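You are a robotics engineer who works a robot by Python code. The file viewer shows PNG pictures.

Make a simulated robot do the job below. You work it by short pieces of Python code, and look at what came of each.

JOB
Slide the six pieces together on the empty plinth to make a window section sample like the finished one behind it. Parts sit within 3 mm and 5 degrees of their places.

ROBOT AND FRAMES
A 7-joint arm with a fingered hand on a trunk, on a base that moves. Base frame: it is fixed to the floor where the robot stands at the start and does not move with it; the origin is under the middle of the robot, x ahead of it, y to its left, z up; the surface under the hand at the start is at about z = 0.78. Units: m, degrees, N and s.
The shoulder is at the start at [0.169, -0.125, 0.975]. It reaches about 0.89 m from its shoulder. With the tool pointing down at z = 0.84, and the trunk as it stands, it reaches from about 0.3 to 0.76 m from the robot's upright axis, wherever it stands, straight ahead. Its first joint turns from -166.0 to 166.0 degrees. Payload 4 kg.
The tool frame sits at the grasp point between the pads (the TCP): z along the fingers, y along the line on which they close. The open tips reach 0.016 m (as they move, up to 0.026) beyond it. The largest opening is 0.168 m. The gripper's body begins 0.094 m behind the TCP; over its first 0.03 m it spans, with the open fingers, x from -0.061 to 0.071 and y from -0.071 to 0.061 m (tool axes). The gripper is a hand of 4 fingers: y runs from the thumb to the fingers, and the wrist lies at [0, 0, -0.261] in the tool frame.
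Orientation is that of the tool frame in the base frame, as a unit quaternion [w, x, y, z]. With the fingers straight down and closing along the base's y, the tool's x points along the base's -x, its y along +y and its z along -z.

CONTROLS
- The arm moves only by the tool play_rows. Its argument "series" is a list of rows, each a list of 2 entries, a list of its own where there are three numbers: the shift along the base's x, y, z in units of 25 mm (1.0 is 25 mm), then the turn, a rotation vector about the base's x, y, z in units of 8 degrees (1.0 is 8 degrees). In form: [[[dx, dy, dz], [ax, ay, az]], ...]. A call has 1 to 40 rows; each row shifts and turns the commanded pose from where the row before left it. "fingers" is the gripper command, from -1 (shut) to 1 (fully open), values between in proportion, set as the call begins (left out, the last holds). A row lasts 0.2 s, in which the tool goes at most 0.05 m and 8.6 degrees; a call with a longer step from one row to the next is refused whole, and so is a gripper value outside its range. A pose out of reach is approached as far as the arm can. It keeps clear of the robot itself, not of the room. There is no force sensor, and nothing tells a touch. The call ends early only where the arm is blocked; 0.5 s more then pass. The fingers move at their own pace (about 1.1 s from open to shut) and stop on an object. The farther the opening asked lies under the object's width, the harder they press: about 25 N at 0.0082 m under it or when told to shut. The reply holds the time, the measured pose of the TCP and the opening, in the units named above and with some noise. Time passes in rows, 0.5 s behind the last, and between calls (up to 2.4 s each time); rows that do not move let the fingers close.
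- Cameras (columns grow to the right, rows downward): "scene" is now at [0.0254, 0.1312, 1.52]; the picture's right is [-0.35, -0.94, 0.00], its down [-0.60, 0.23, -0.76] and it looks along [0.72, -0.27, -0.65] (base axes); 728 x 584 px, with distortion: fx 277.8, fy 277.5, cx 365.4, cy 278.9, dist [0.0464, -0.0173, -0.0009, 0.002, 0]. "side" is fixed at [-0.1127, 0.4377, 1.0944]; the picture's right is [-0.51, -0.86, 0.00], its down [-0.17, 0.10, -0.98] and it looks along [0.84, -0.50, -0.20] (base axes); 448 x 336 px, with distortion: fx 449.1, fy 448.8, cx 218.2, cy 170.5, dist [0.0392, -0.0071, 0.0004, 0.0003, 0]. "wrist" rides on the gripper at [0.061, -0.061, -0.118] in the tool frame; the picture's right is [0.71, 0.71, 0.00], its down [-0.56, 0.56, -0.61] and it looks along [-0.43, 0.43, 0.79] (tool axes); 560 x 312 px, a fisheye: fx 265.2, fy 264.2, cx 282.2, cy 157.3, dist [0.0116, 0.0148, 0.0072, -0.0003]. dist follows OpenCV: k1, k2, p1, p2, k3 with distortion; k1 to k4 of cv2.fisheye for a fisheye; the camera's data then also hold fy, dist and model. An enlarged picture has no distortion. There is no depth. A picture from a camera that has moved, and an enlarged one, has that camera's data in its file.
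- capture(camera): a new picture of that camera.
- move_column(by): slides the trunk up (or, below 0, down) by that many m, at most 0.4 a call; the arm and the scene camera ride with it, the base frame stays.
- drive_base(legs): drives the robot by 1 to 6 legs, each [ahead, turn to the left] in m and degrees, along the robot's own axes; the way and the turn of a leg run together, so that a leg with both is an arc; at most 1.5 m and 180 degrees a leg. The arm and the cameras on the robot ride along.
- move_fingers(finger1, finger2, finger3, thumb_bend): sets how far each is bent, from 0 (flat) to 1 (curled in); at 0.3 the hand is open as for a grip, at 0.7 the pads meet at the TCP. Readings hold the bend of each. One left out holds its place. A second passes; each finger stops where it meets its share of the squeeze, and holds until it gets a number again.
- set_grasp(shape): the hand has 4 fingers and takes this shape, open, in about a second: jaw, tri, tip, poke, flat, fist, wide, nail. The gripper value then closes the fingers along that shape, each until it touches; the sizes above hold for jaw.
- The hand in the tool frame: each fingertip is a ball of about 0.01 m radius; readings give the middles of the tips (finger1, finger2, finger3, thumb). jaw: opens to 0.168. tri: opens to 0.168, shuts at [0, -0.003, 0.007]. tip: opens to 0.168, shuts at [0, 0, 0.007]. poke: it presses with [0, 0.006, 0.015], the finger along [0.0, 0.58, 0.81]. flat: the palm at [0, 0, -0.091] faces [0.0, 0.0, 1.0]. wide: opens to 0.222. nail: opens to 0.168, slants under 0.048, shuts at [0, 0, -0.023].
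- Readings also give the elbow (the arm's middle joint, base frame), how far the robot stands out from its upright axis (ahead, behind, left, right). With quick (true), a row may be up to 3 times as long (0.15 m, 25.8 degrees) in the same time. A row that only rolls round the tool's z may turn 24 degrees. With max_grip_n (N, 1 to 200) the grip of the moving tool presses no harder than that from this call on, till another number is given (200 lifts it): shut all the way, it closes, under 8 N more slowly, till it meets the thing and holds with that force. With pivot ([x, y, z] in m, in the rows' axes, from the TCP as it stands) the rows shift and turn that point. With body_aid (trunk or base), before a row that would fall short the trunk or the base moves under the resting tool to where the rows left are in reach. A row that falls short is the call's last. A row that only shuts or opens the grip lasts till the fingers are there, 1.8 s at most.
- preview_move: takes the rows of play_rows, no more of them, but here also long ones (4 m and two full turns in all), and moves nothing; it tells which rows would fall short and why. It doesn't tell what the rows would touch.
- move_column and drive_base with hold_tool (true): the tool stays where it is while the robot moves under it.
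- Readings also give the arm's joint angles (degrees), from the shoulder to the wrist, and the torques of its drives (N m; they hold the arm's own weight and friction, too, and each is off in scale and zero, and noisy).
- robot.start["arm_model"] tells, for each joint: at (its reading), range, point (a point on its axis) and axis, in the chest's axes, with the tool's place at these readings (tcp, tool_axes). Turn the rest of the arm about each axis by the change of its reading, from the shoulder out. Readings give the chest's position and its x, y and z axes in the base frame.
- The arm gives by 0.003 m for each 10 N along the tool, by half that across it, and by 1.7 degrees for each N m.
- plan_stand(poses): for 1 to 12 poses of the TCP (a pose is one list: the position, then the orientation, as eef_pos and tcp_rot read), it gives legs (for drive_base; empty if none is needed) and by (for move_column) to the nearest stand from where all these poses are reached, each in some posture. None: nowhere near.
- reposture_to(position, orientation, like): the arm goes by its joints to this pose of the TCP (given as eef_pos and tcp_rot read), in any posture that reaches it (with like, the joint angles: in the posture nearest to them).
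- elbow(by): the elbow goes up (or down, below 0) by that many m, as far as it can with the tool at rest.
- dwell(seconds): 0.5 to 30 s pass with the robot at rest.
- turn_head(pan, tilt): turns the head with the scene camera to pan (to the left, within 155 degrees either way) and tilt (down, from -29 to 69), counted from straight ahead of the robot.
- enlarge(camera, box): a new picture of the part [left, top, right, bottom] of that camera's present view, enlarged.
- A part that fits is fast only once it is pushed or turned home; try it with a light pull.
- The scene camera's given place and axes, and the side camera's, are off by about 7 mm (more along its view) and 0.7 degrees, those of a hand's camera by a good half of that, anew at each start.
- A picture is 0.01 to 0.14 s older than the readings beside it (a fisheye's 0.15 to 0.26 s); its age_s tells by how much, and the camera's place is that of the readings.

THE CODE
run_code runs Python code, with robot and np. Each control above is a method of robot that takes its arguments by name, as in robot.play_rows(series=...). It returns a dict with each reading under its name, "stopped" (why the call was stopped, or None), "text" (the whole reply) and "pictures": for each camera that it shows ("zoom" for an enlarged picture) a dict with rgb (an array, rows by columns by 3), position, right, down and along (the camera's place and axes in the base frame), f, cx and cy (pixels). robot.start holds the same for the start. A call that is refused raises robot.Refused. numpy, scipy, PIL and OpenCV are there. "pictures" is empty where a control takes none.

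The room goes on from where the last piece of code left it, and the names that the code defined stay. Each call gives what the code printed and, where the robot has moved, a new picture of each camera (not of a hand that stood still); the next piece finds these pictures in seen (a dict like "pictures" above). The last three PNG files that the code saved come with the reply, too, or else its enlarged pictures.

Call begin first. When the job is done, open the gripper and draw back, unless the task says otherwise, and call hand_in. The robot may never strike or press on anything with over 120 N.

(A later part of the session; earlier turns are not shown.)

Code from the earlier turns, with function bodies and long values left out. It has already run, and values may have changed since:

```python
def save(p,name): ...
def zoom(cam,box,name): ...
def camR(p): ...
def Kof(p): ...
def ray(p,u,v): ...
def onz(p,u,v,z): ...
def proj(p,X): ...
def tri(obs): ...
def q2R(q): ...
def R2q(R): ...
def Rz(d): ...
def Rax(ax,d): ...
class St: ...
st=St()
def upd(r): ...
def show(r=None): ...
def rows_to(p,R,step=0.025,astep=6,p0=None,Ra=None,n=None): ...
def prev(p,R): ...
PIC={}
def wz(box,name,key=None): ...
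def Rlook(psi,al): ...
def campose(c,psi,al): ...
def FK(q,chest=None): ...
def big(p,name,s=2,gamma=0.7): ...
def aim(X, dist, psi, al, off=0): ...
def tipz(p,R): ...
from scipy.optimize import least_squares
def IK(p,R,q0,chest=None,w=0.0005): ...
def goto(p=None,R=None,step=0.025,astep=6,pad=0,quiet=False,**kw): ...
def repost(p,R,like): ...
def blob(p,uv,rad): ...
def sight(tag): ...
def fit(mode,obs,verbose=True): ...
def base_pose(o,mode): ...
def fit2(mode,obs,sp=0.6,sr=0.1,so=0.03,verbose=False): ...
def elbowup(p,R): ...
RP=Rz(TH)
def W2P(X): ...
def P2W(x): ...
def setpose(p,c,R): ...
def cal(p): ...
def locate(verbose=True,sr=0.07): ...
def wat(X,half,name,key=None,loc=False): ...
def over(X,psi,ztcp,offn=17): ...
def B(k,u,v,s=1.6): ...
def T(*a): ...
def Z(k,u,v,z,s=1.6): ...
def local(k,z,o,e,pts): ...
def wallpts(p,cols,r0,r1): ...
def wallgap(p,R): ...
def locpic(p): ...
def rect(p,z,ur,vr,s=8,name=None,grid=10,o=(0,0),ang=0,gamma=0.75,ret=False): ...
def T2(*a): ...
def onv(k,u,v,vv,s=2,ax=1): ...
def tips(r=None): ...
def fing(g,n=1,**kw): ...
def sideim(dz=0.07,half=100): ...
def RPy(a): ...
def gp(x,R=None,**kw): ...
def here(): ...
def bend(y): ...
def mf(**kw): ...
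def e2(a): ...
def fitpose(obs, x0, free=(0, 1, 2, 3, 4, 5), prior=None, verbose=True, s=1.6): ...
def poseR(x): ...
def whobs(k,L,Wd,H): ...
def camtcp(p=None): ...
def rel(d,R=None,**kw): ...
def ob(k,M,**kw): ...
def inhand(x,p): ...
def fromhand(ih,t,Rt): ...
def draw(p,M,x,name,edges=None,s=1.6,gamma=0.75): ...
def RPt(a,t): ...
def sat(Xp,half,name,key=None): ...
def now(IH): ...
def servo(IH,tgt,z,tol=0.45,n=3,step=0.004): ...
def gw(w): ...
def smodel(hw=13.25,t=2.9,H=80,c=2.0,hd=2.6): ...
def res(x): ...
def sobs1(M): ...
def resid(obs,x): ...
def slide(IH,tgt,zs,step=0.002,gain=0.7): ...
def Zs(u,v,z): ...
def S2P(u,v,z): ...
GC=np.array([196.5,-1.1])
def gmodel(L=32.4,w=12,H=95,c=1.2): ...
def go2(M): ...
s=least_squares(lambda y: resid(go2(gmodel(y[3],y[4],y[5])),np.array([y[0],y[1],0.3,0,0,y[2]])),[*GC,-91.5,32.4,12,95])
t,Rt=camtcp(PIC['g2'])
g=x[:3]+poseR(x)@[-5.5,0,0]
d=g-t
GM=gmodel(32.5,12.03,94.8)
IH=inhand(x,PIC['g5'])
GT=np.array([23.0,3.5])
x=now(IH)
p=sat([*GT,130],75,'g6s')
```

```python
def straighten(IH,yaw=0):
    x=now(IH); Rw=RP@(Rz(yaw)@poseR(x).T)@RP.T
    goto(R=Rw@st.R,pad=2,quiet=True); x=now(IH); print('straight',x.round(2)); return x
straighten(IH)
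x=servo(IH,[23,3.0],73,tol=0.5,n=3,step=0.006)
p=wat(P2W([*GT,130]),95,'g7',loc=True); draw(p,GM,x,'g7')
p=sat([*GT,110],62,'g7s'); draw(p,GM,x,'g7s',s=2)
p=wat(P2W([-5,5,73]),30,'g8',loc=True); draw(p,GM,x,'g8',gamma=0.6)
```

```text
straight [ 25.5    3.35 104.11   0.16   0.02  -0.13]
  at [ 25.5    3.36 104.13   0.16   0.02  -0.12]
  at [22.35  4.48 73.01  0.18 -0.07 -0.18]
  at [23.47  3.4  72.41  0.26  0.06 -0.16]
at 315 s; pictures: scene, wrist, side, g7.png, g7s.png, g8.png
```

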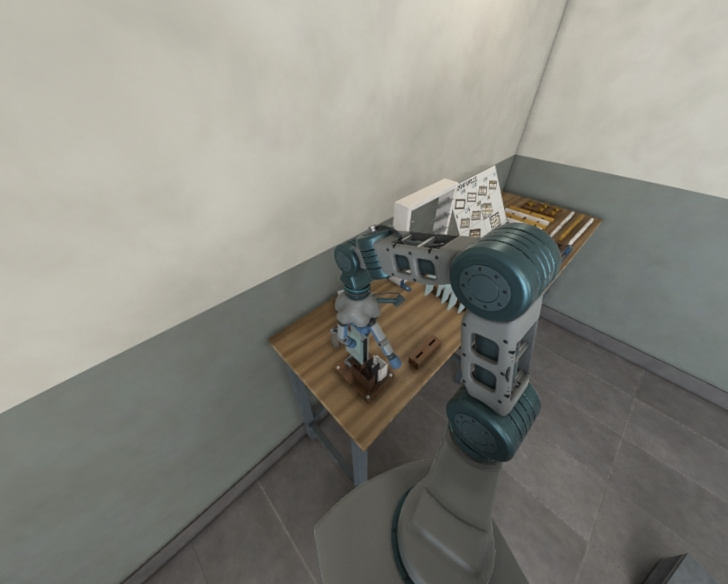

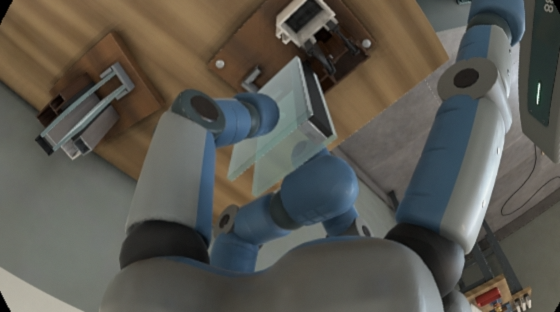

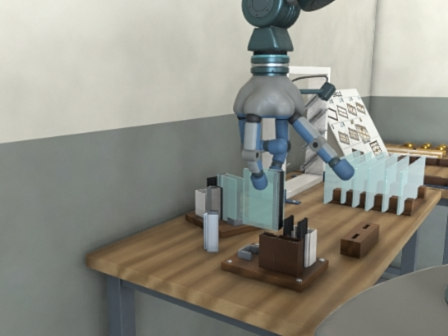

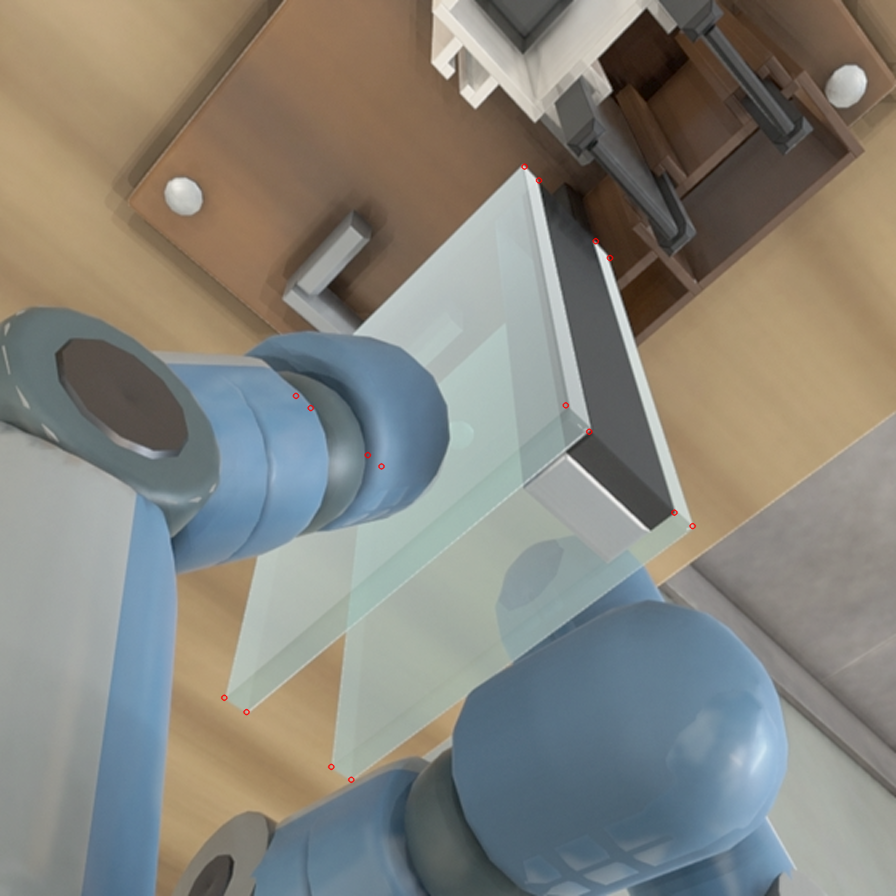

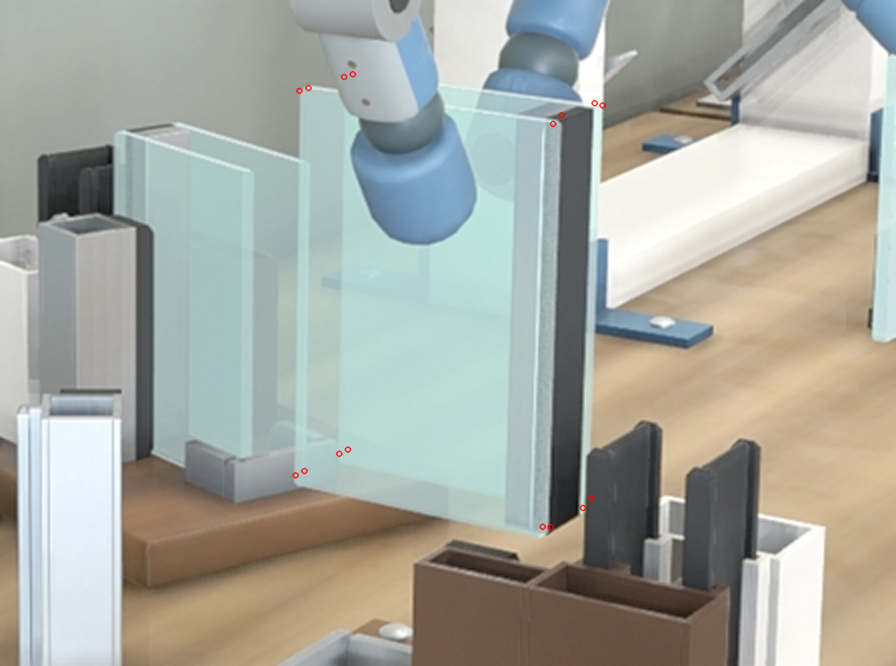

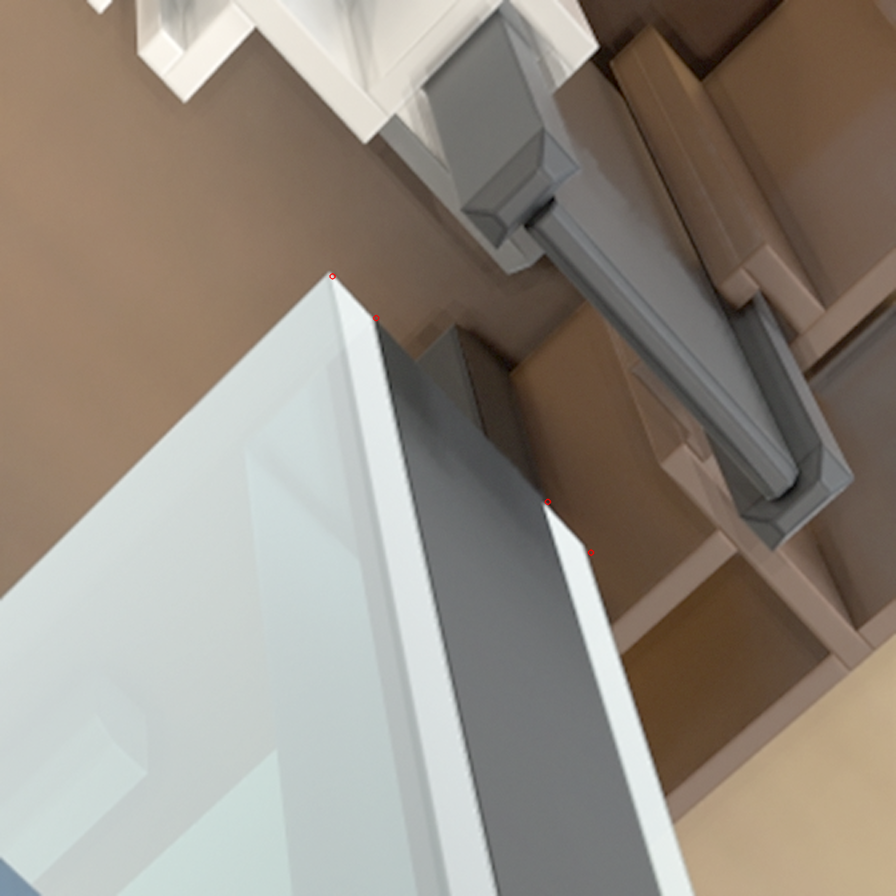

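```python
def go7(M): return ob('g7',M,tism=(589,432),tisp=(674,513),tsp=(693,526),tom=(224,697),tiom=(247,713),tiop=(331,767))+ob('g8',M,bsm=(330,272),bism=(375,318),bisp=(546,502),bsp=(588,547))+ob('g7s',M,bisp=(549,535),bism=(580,515),tisp=(561,118),tism=(593,107),top=(299,91),bop=(295,484))
s=least_squares(lambda y: resid(go7(gmodel(y[6],y[7],y[8])),y[:6]),[23,3,72,0,0,0,32.5,12,95]); print(s.x.round(2),np.linalg.norm(s.fun.reshape(-1,2),axis=1).round(2))
GM=gmodel(*s.x[6:]); x=s.x[:6]; IH=inhand(x,PIC['g7'])
print([Z('g8',*q,67.25).round(2) for q in [(366,144),(186,102),(595,46)]], Z('g8',457,325,13.5))
```

```text
[23.72  3.74 70.48  0.3  -0.04 -0.26 32.48 12.02 96.35] [0.1  0.1  0.1  0.19 0.3  0.22 0.16 0.16 0.29 0.08 0.19 0.25 0.31 0.49 0.27 0.48]
[array([-14.79, -11.12,  67.25]), array([ -8.79, -20.61,  67.25]), array([-28.17,  -5.44,  67.25])] [-3.6566 16.4691 13.5   ]
at 315 s; pictures: none, as the robot has not moved
```

```python
straighten(IH)
x=servo(IH,[23.0,3.2],70,tol=0.4,n=3)
x=slide(IH,[23.0,3.3],[62,50,38,28],step=0.0025)
p=wat(P2W([*GT,70]),100,'g9',loc=True); draw(p,GM,x,'g9')
p=sat([*GT,70],62,'g9s'); draw(p,GM,x,'g9s',s=2)
p=sat([45,5,28],22,'g9t'); draw(p,GM,x,'g9t',s=2)
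```

```text
straight [23.95  3.56 70.18  0.27 -0.07 -0.27]
  at [23.95  3.56 70.18  0.26 -0.07 -0.27]
  at [23.27  2.7  70.79  0.37 -0.12 -0.25]
  at [22.53  3.54 70.23  0.28 -0.11 -0.26]
  at [23.33  2.51 69.59  0.39 -0.02 -0.26]
62 [22.12  3.21 62.31  0.25 -0.14 -0.29] [-11.16, -5.15] [[17.5, 7.7], [-20.0, 6.1]]
50 [23.09  3.13 49.16  0.41 -0.09 -0.25] [-11.78, -5.12] [[17.5, 7.7], [-20.0, 6.1]]
38 [23.46  3.19 38.88  0.23 -0.06 -0.27] [-11.91, -5.12] [[17.5, 7.7], [-20.0, 6.1]]
28 [23.08  3.9  27.7   0.29 -0.13 -0.29] [-12.02, -5.04] [[17.5, 7.7], [-20.0, 6.1]]
at 324 s; pictures: scene, wrist, side, g9.png, g9s.png, g9t.png
```

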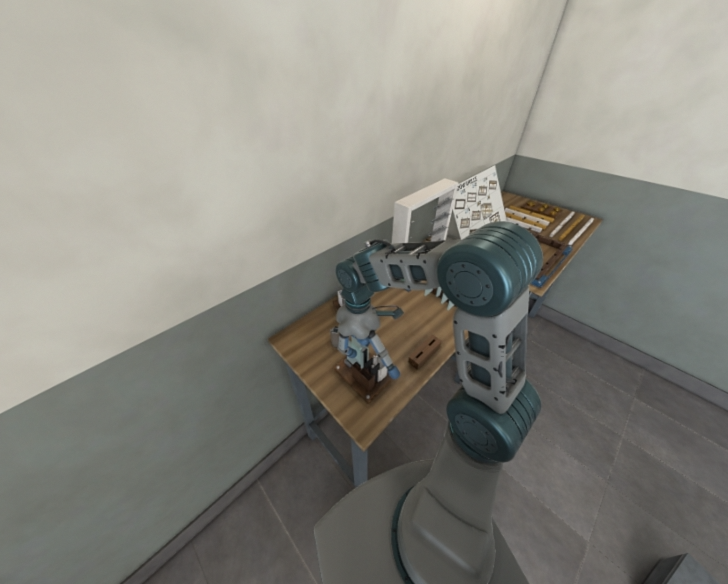

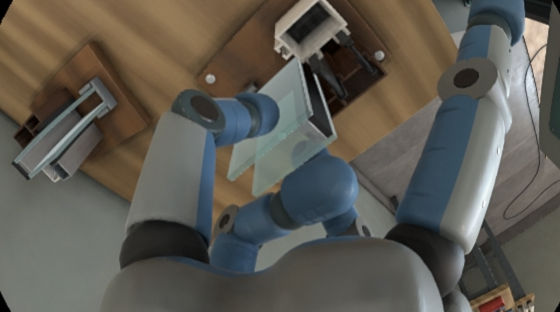

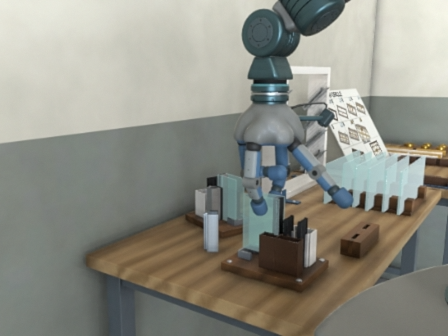

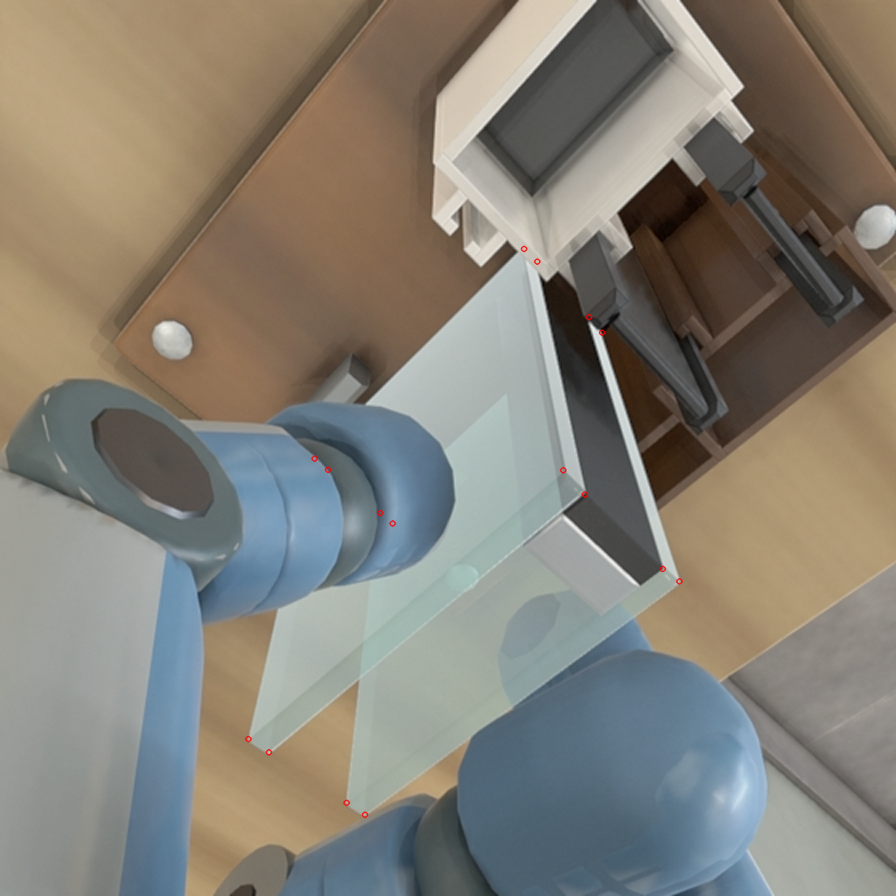

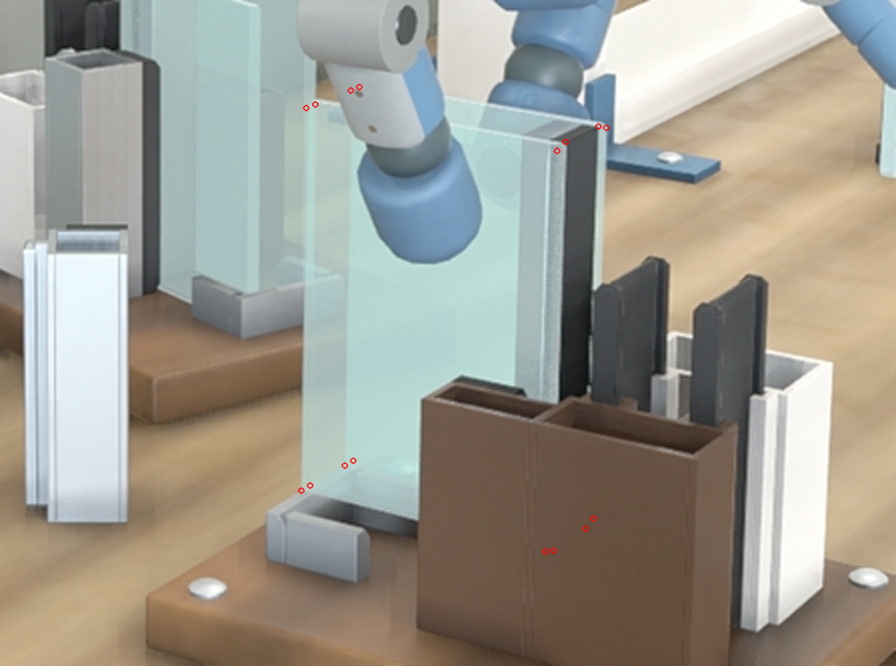

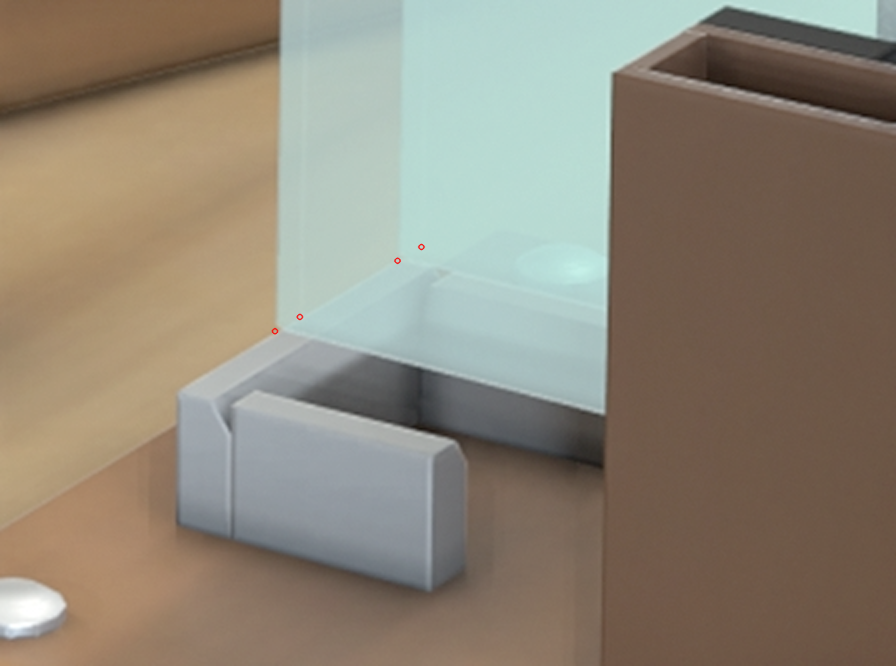

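```python
x=slide(IH,[23.0,3.6],[23,18,13.0],step=0.0015)
p=wat(P2W([*GT,70]),100,'g10',loc=True); draw(p,GM,x,'g10')
p=sat([*GT,60],62,'g10s'); draw(p,GM,x,'g10s',s=2)
p=sat([45,5,22],22,'g10t'); draw(p,GM,x,'g10t',s=2)
```

```text
23 [22.18  3.28 23.19  0.18  0.02 -0.27] [-11.63, -5.06] [[17.5, 7.7], [-20.0, 6.1]]
18 [23.19  3.47 17.75  0.25 -0.1  -0.28] [-12.26, -4.83] [[17.5, 7.7], [-20.0, 6.1]]
13.0 [23.2   3.43 12.49  0.24 -0.01 -0.28] [-12.31, -4.79] [[17.5, 7.7], [-20.0, 6.1]]
at 328 s; pictures: scene, wrist, side, g10.png, g10s.png, g10t.png
```

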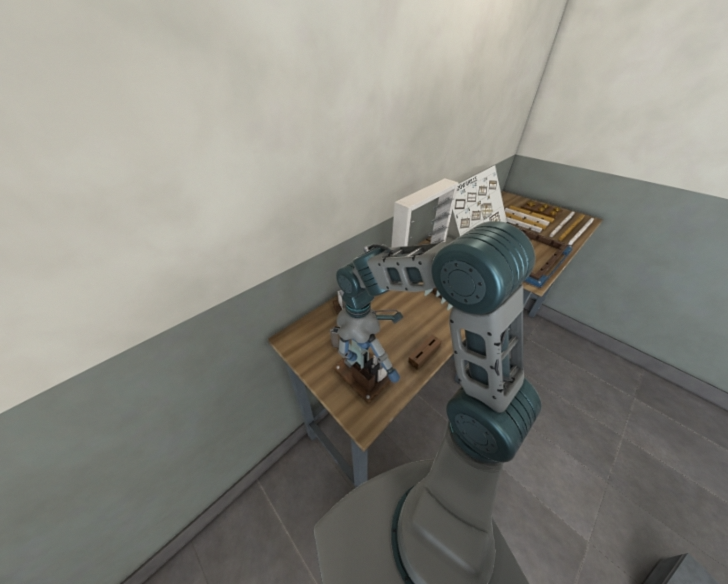

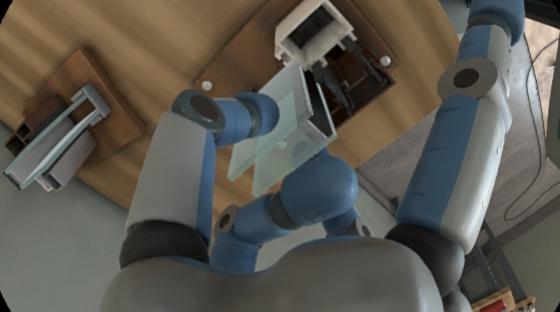

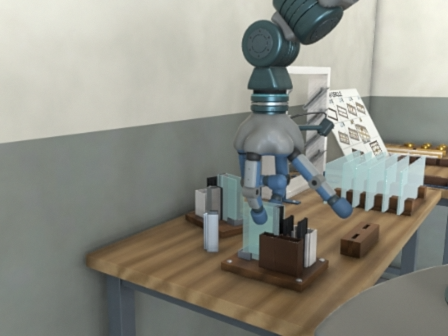

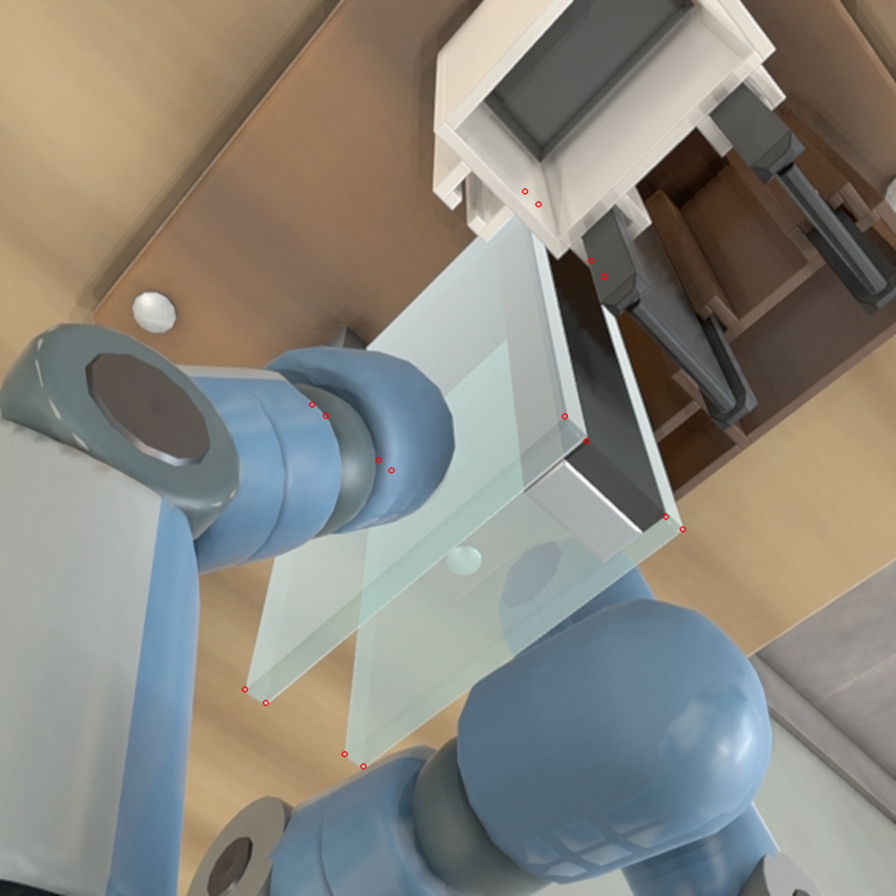

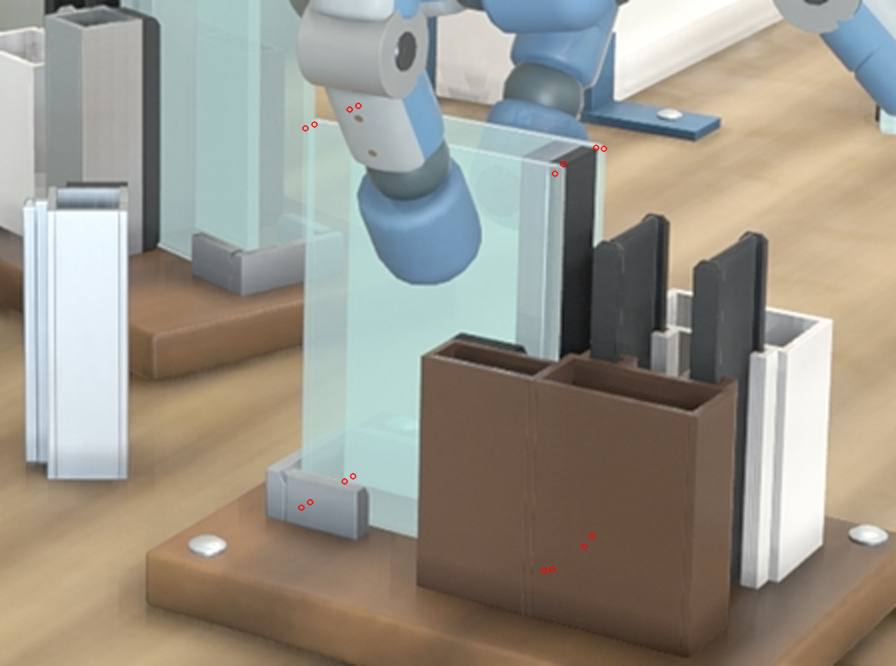

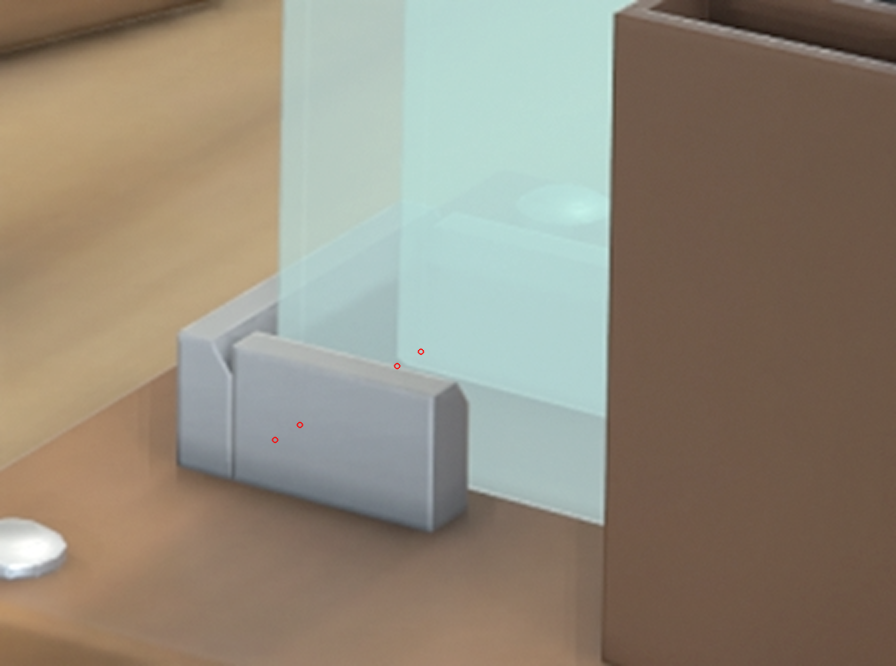

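```python
rel([0,0,-0.5],pad=2,quiet=True)
mf(finger2=0.63,thumb_bend=0.63); mf(finger2=0.58,thumb_bend=0.58)
rel([0,0,35],step=0.007,quiet=True); rel([0,0,55],quiet=True,pad=2); locate()
p=sat([*GT,60],62,'g11s'); draw(p,GM,np.array([23.1,3.5,12.4,0,0,0]),'g11s',s=2)
for i in range(7):
    mf(finger1=0.38,finger3=0.0)
    if st.r['bend'][2]<0.05: break
DC=np.array([135.6,-10.0]); DA=213.95; DG=DC-2.8*e2(DA)
gp([60,0,190],RPy(-118),astep=8,quiet=True)
gp([DG[0]-3,DG[1]-1,175],RPy(-236.05),astep=8,quiet=True)
mf(finger2=bend(31),thumb_bend=bend(31))
rel([0,0,-65],step=0.012,pad=3); print(camtcp()[0])
p=wat(P2W([*DC,50]),60,'d2')
p=sat([*DC,70],70,'d2s')
```

```text
w 0.1179 bend [0.0, 0.63, 1.0, 0.63] tips [[128.8, 0.1, -17.0], [0.1, 23.8, 7.4], [24.5, -0.1, -52.1], [0.5, -25.2, 6.5]]
w 0.1208 bend [0.0, 0.57, 1.0, 0.57] tips [[128.8, 0.1, -17.0], [-0.6, 37.6, 7.2], [24.5, -0.1, -52.1], [1.0, -36.7, 7.8]]
n 2 tcpP [ 17.18   3.91 191.95] true-cmd [ 2.9  -0.21 -2.13] rot [ 0.42 -0.    0.06] corr [-0.7   1.13 -1.89  0.07  0.08  0.06] res 0.6
w 0.095 bend [0.22, 0.57, 0.8, 0.57] tips [[104.2, -0.7, 2.6], [-0.6, 37.6, 7.2], [1.4, 0.0, -16.2], [1.0, -36.7, 7.8]]
w 0.0773 bend [0.34, 0.57, 0.53, 0.57] tips [[84.6, 0.6, 6.9], [-0.6, 37.6, 7.2], [-45.3, 0.1, 6.4], [1.0, -36.7, 7.8]]
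w 0.0705 bend [0.38, 0.57, 0.24, 0.57] tips [[77.3, -0.1, 7.0], [-0.6, 37.6, 7.2], [-101.3, -0.7, -2.0], [1.0, -36.7, 7.8]]
w 0.0705 bend [0.38, 0.57, 0.09, 0.57] tips [[77.3, -0.1, 7.0], [-0.6, 37.6, 7.2], [-120.2, 0.2, -9.9], [1.0, -36.7, 7.8]]
w 0.0705 bend [0.38, 0.57, 0.0, 0.57] tips [[77.3, -0.1, 7.0], [-0.6, 37.6, 7.2], [-125.6, -0.2, -15.0], [1.0, -36.7, 7.8]]
w 0.069 bend [0.38, 0.59, 0.0, 0.59] tips [[77.3, -0.1, 7.0], [0.0, 31.9, 7.2], [-125.6, -0.2, -15.0], [0.2, -32.8, 7.0]]
t 349.0 pos [0.5763 0.0418 0.8871] err mm [ 2.5021  2.0291 -2.4   ] rot err [ 0.11 -0.03  0.09] w 0.069 stopped None
  J [30.7, -49.4, 23.6, 100.9, -0.1, 55.4, 140.0] tq [0.96, -0.01, -14.97, -4.76, -0.05, -0.03, 0.02] chest [-0.0002, 0.0003, 1.055]
[139.3995  -8.7054 108.7182]
at 349 s; pictures: scene, wrist, side, g11s.png, d2.png, d2s.png
```

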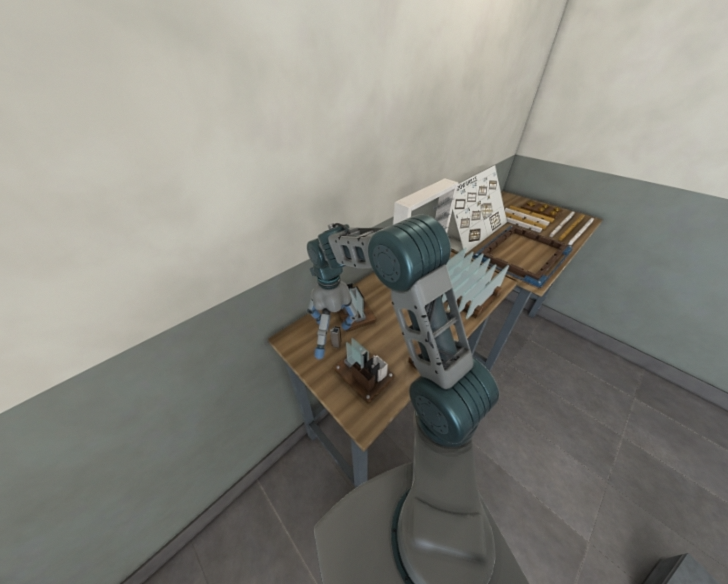

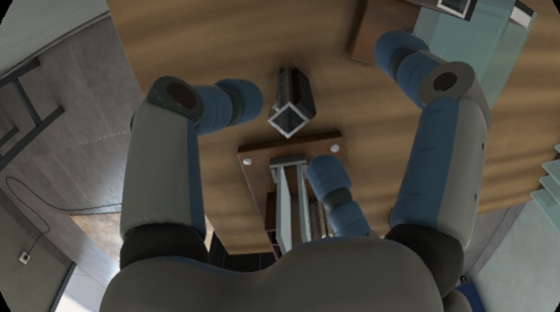

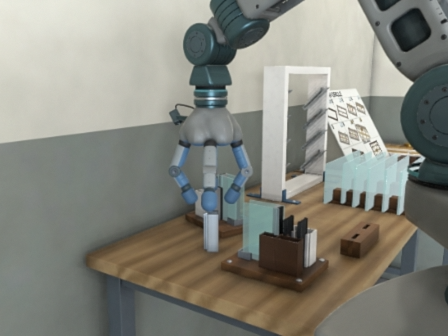

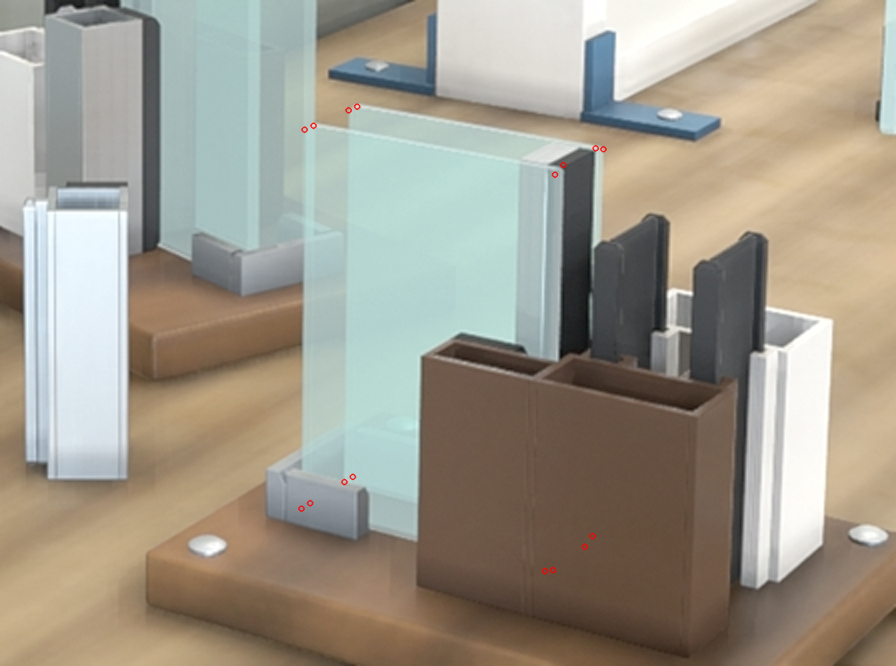

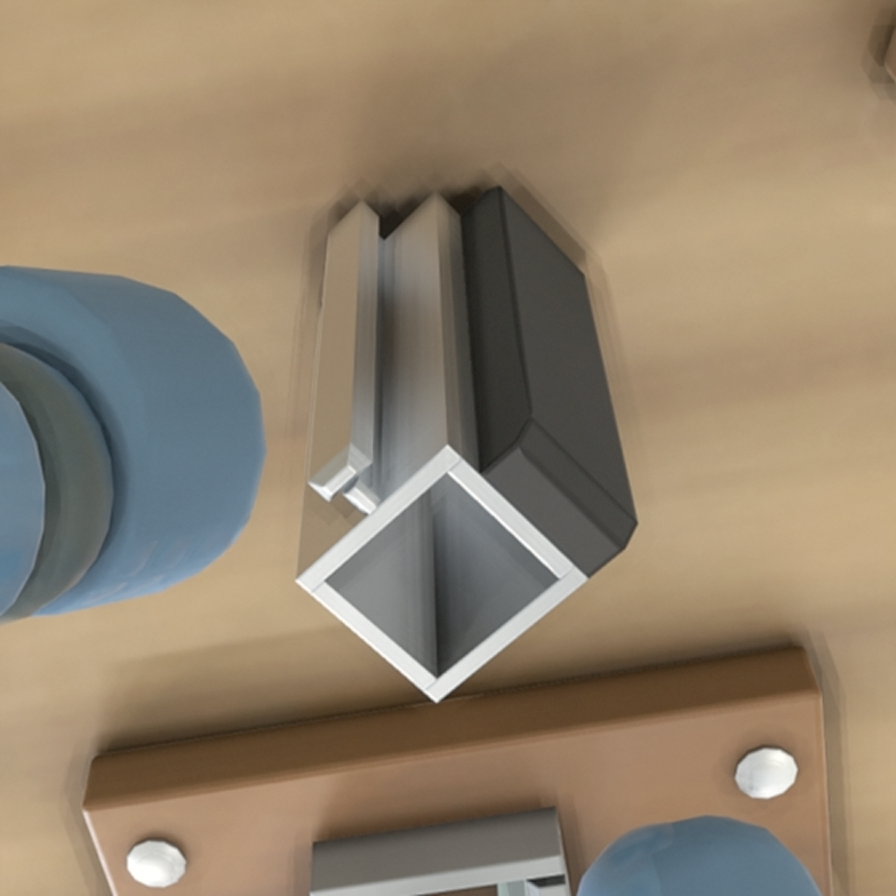

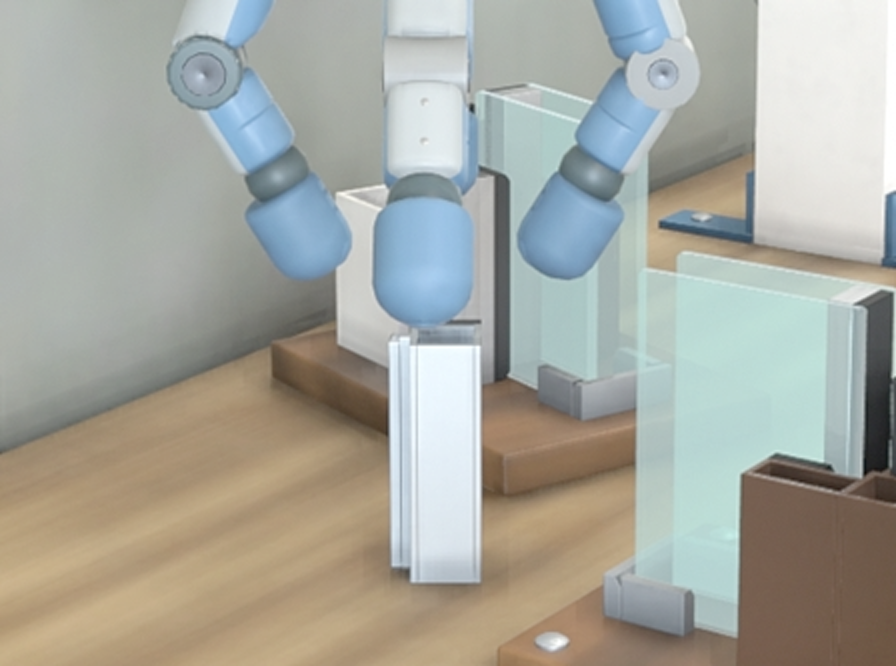

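```python
def dmodel(a=10.2,b=10.5,H=73,tx=15.7,ty=0.3,gy=17.3,gc=3,gx=-5.8):
    M={}
    for nx,sx in (('m',-1),('p',1)):
        for ny,sy in (('m',-1),('p',1)):
            M['t'+nx+ny]=(sx*a,sy*b,H); M['b'+nx+ny]=(sx*a,sy*b,0)
    for ny,sy in (('m',-1),('p',1)):
        M['Tt'+ny]=(-tx,ty+sy*2.9,H-2); M['Tb'+ny]=(-tx,ty+sy*2.9,2); M['Tit'+ny]=(-tx+3,ty+sy*2.9,H-2); M['Tib'+ny]=(-tx+3,ty+sy*2.9,2)
    M['gtm']=(gx,gy,H-gc); M['gtp']=(a,gy,H-gc); M['gbm']=(gx,gy,gc); M['gbp']=(a,gy,gc)
    return M
def do2(M): return ob('d2',M,tmp=(448,444),tpp=(588,577),tpm=(437,703),tmm=(295,582),bmp=(438,190),Ttp=(352,443),Ttm=(307,482),Titp=(373,463),Tbp=(361,200),Tbm=(328,235),gtm=(531,418),gtp=(638,523),gbm=(499,186),gbp=(584,272))
s=least_squares(lambda y: resid(do2(dmodel(*y[3:])),np.array([y[0],y[1],0.3,0,0,y[2]])),[*DC,DA,10.2,10.5,73,15.7,0.3,17.3,3,-5.8]); print(s.x.round(2),np.linalg.norm(s.fun.reshape(-1,2),axis=1).round(2))
DP=s.x[3:]; DM=dmodel(*DP); x=np.array([s.x[0],s.x[1],0.3,0,0,s.x[2]])
s2=least_squares(lambda y: resid(ob('d2s',dmodel(y[2],DP[1],y[3]),tmm=(411,346),tpm=(481,346),bmm=(411,583),bpm=(481,583)),np.array([y[0],x[1],y[1],0,0,x[5]])),[135,0,10.2,73]); print('side',s2.x.round(2))
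t,Rt=camtcp(PIC['d2']); g=x[:3]+poseR(x)@[(DP[0]-DP[3])/2,DP[4],DP[2]-8+7]; print(g,t,g-t)
```

```text
[135.81  -9.58 214.22  10.08  10.57  72.03  16.16   0.45  17.13   2.6   -5.59] [0.07 0.13 0.09 0.07 0.16 0.24 0.09 0.11 0.2  0.24 0.07 0.08 0.19 0.09]
side [135.17  -1.47  10.06  71.72]
[138.5792  -8.235   71.3288] [139.3995  -8.7054 108.7182] [ -0.8203   0.4704 -37.3894]
at 349 s; pictures: none, as the robot has not moved
```

```python
d=g-t; rel([d[0],d[1],d[2]],step=0.006,pad=3); print(camtcp()[0])
p=wat(P2W([*DC,48]),70,'d3'); draw(p,DM,x,'d3')
p=sat([*DC,65],50,'d3s')
```

```text
t 351.1 pos [0.5755 0.0415 0.8495] err mm [ 2.6437  1.6417 -2.6106] rot err [ 0.11 -0.03  0.09] w 0.069 stopped None
  J [30.6, -49.3, 27.6, 103.1, -0.1, 49.2, 140.0] tq [0.97, -0.08, -15.37, -4.58, -0.06, -0.04, 0.04] chest [-0.0002, 0.0003, 1.055]
[138.3967  -7.7869  69.5738]
at 351 s; pictures: scene, wrist, side, d3.png, d3s.png
```

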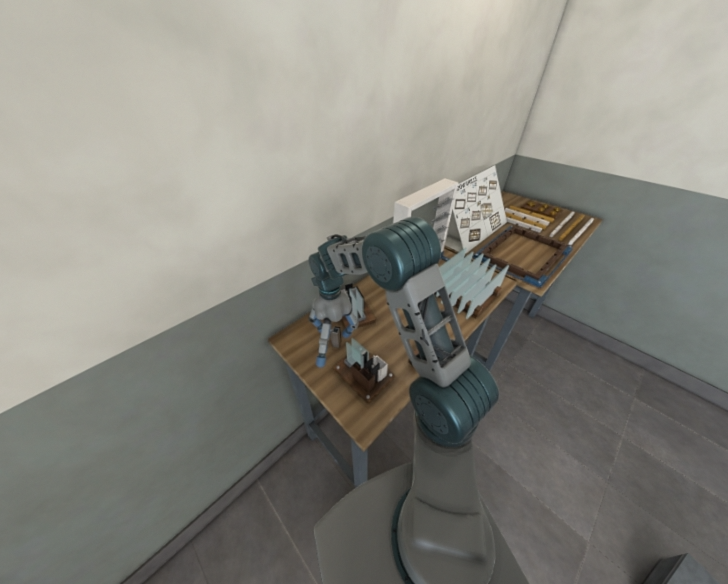

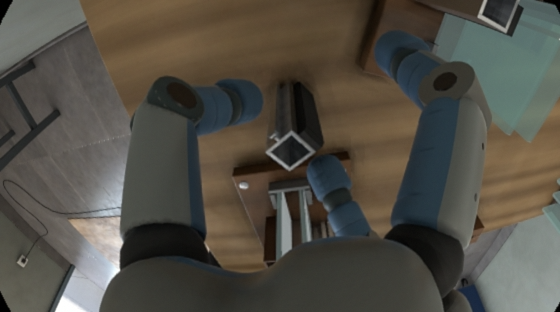

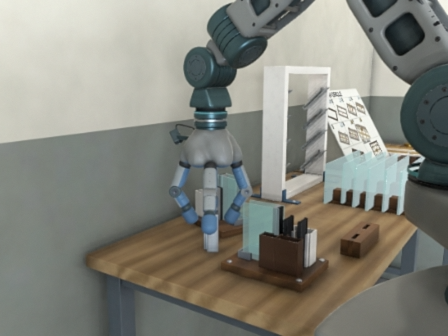

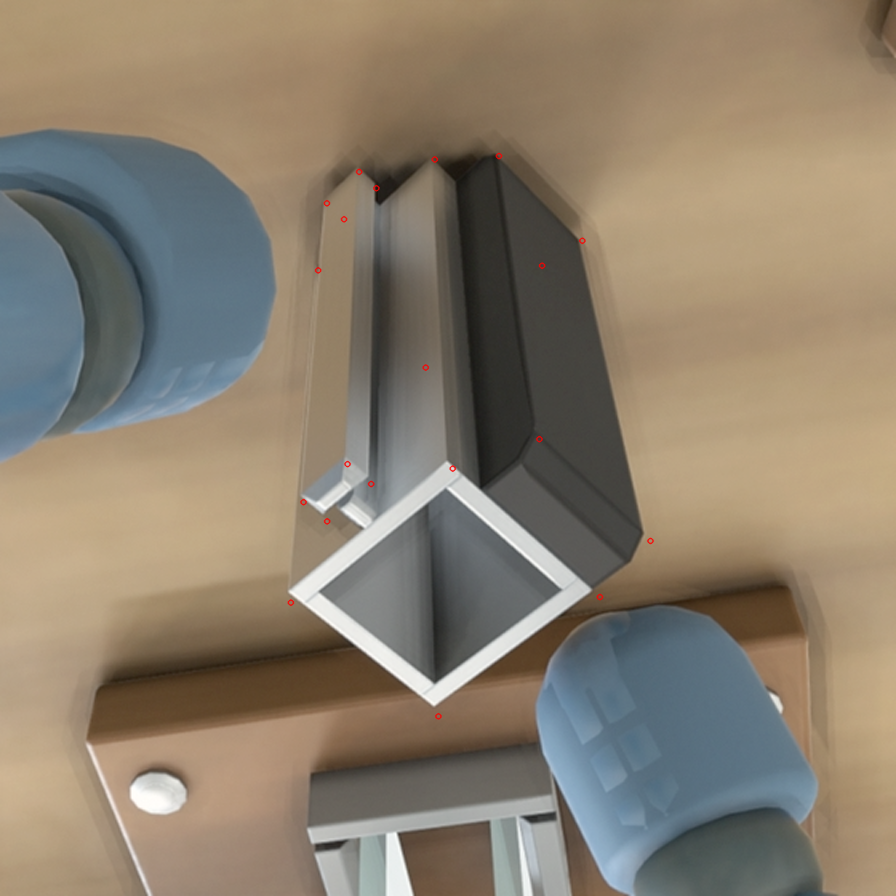

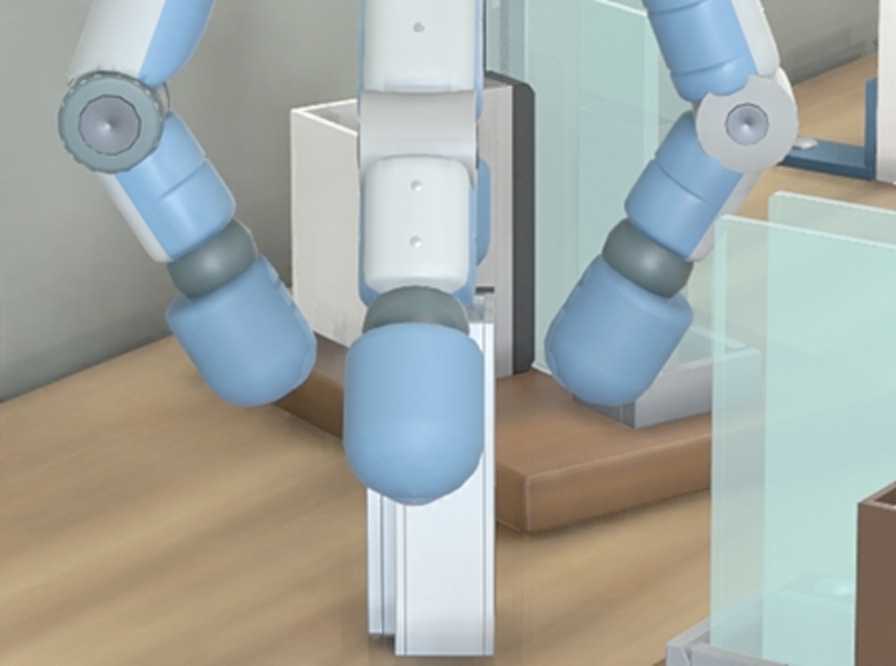

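```python
x=fitpose(ob('d3',DM,tmp=(448,460),tpp=(592,589),tpm=(433,707),tmm=(289,592),bmp=(433,159),Ttp=(346,458),Ttm=(302,495),Titp=(369,476),Tbp=(359,170),Tbm=(327,201),gtm=(535,430),gtp=(644,533),gbm=(496,155),gbp=(579,239)),x,free=(0,1,2,5))
ih=inhand(x,PIC['d3']); gpnt=ih[0]+ih[1]@[(DP[0]-DP[3])/2,DP[4],DP[2]]; print('top of pinch line in tool',gpnt)
assert abs(gpnt[0])<1.0 and abs(gpnt[1])<1.2
mf(finger2=0.618,thumb_bend=0.618)
mf(finger2=0.64,thumb_bend=0.64)
mf(finger2=0.672,thumb_bend=0.653); upd(robot.dwell(seconds=0.8)); tips()
p=wat(P2W([*DC,48]),70,'d4')
rel([0,0,10],step=0.003,pad=3); tips()
p=wat(P2W([*DC,58]),70,'d5')
p=sat([*DC,55],50,'d5s')
```

```text
pose [134.98  -9.19  -2.27   0.     0.   213.92] res [0.18 0.15 0.17 0.1  0.12 0.13 0.12 0.03 0.14 0.15 0.26 0.08 0.01 0.15]
top of pinch line in tool [-0.2992  0.5779 -0.1842]
w 0.0674 bend [0.38, 0.61, 0.0, 0.61] tips [[77.3, -0.1, 7.0], [0.2, 28.1, 5.7], [-125.6, -0.2, -15.0], [0.3, -29.6, 7.0]]
w 0.0652 bend [0.38, 0.64, 0.0, 0.64] tips [[77.3, -0.1, 7.0], [-0.5, 22.7, 7.5], [-125.6, -0.2, -15.0], [-0.9, -22.5, 6.9]]
w 0.0649 bend [0.38, 0.64, 0.0, 0.65] tips [[77.3, -0.1, 7.0], [0.3, 21.2, 10.1], [-125.6, -0.2, -15.0], [-0.4, -20.3, 7.2]]
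w 0.0649 bend [0.38, 0.65, 0.0, 0.65] tips [[77.3, -0.1, 7.0], [-0.2, 18.0, 7.4], [-125.6, -0.2, -15.0], [-0.1, -20.4, 8.2]]
t 356.2 pos [0.5753 0.0423 0.8599] err mm [ 2.4437  2.4417 -2.2106] rot err [ 0.11 -0.03  0.09] w 0.0648 stopped None
  J [30.5, -49.1, 26.4, 102.8, -0.1, 50.8, 140.0] tq [0.77, -0.06, -14.96, -4.77, -0.07, -0.02, 0.03] chest [-0.0002, 0.0003, 1.055]
w 0.0648 bend [0.38, 0.65, 0.0, 0.65] tips [[77.3, -0.1, 7.0], [-0.2, 18.0, 7.4], [-125.6, -0.2, -15.0], [-0.1, -21.0, 6.9]]
at 356 s; pictures: scene, wrist, side, d4.png, d5.png, d5s.png
```

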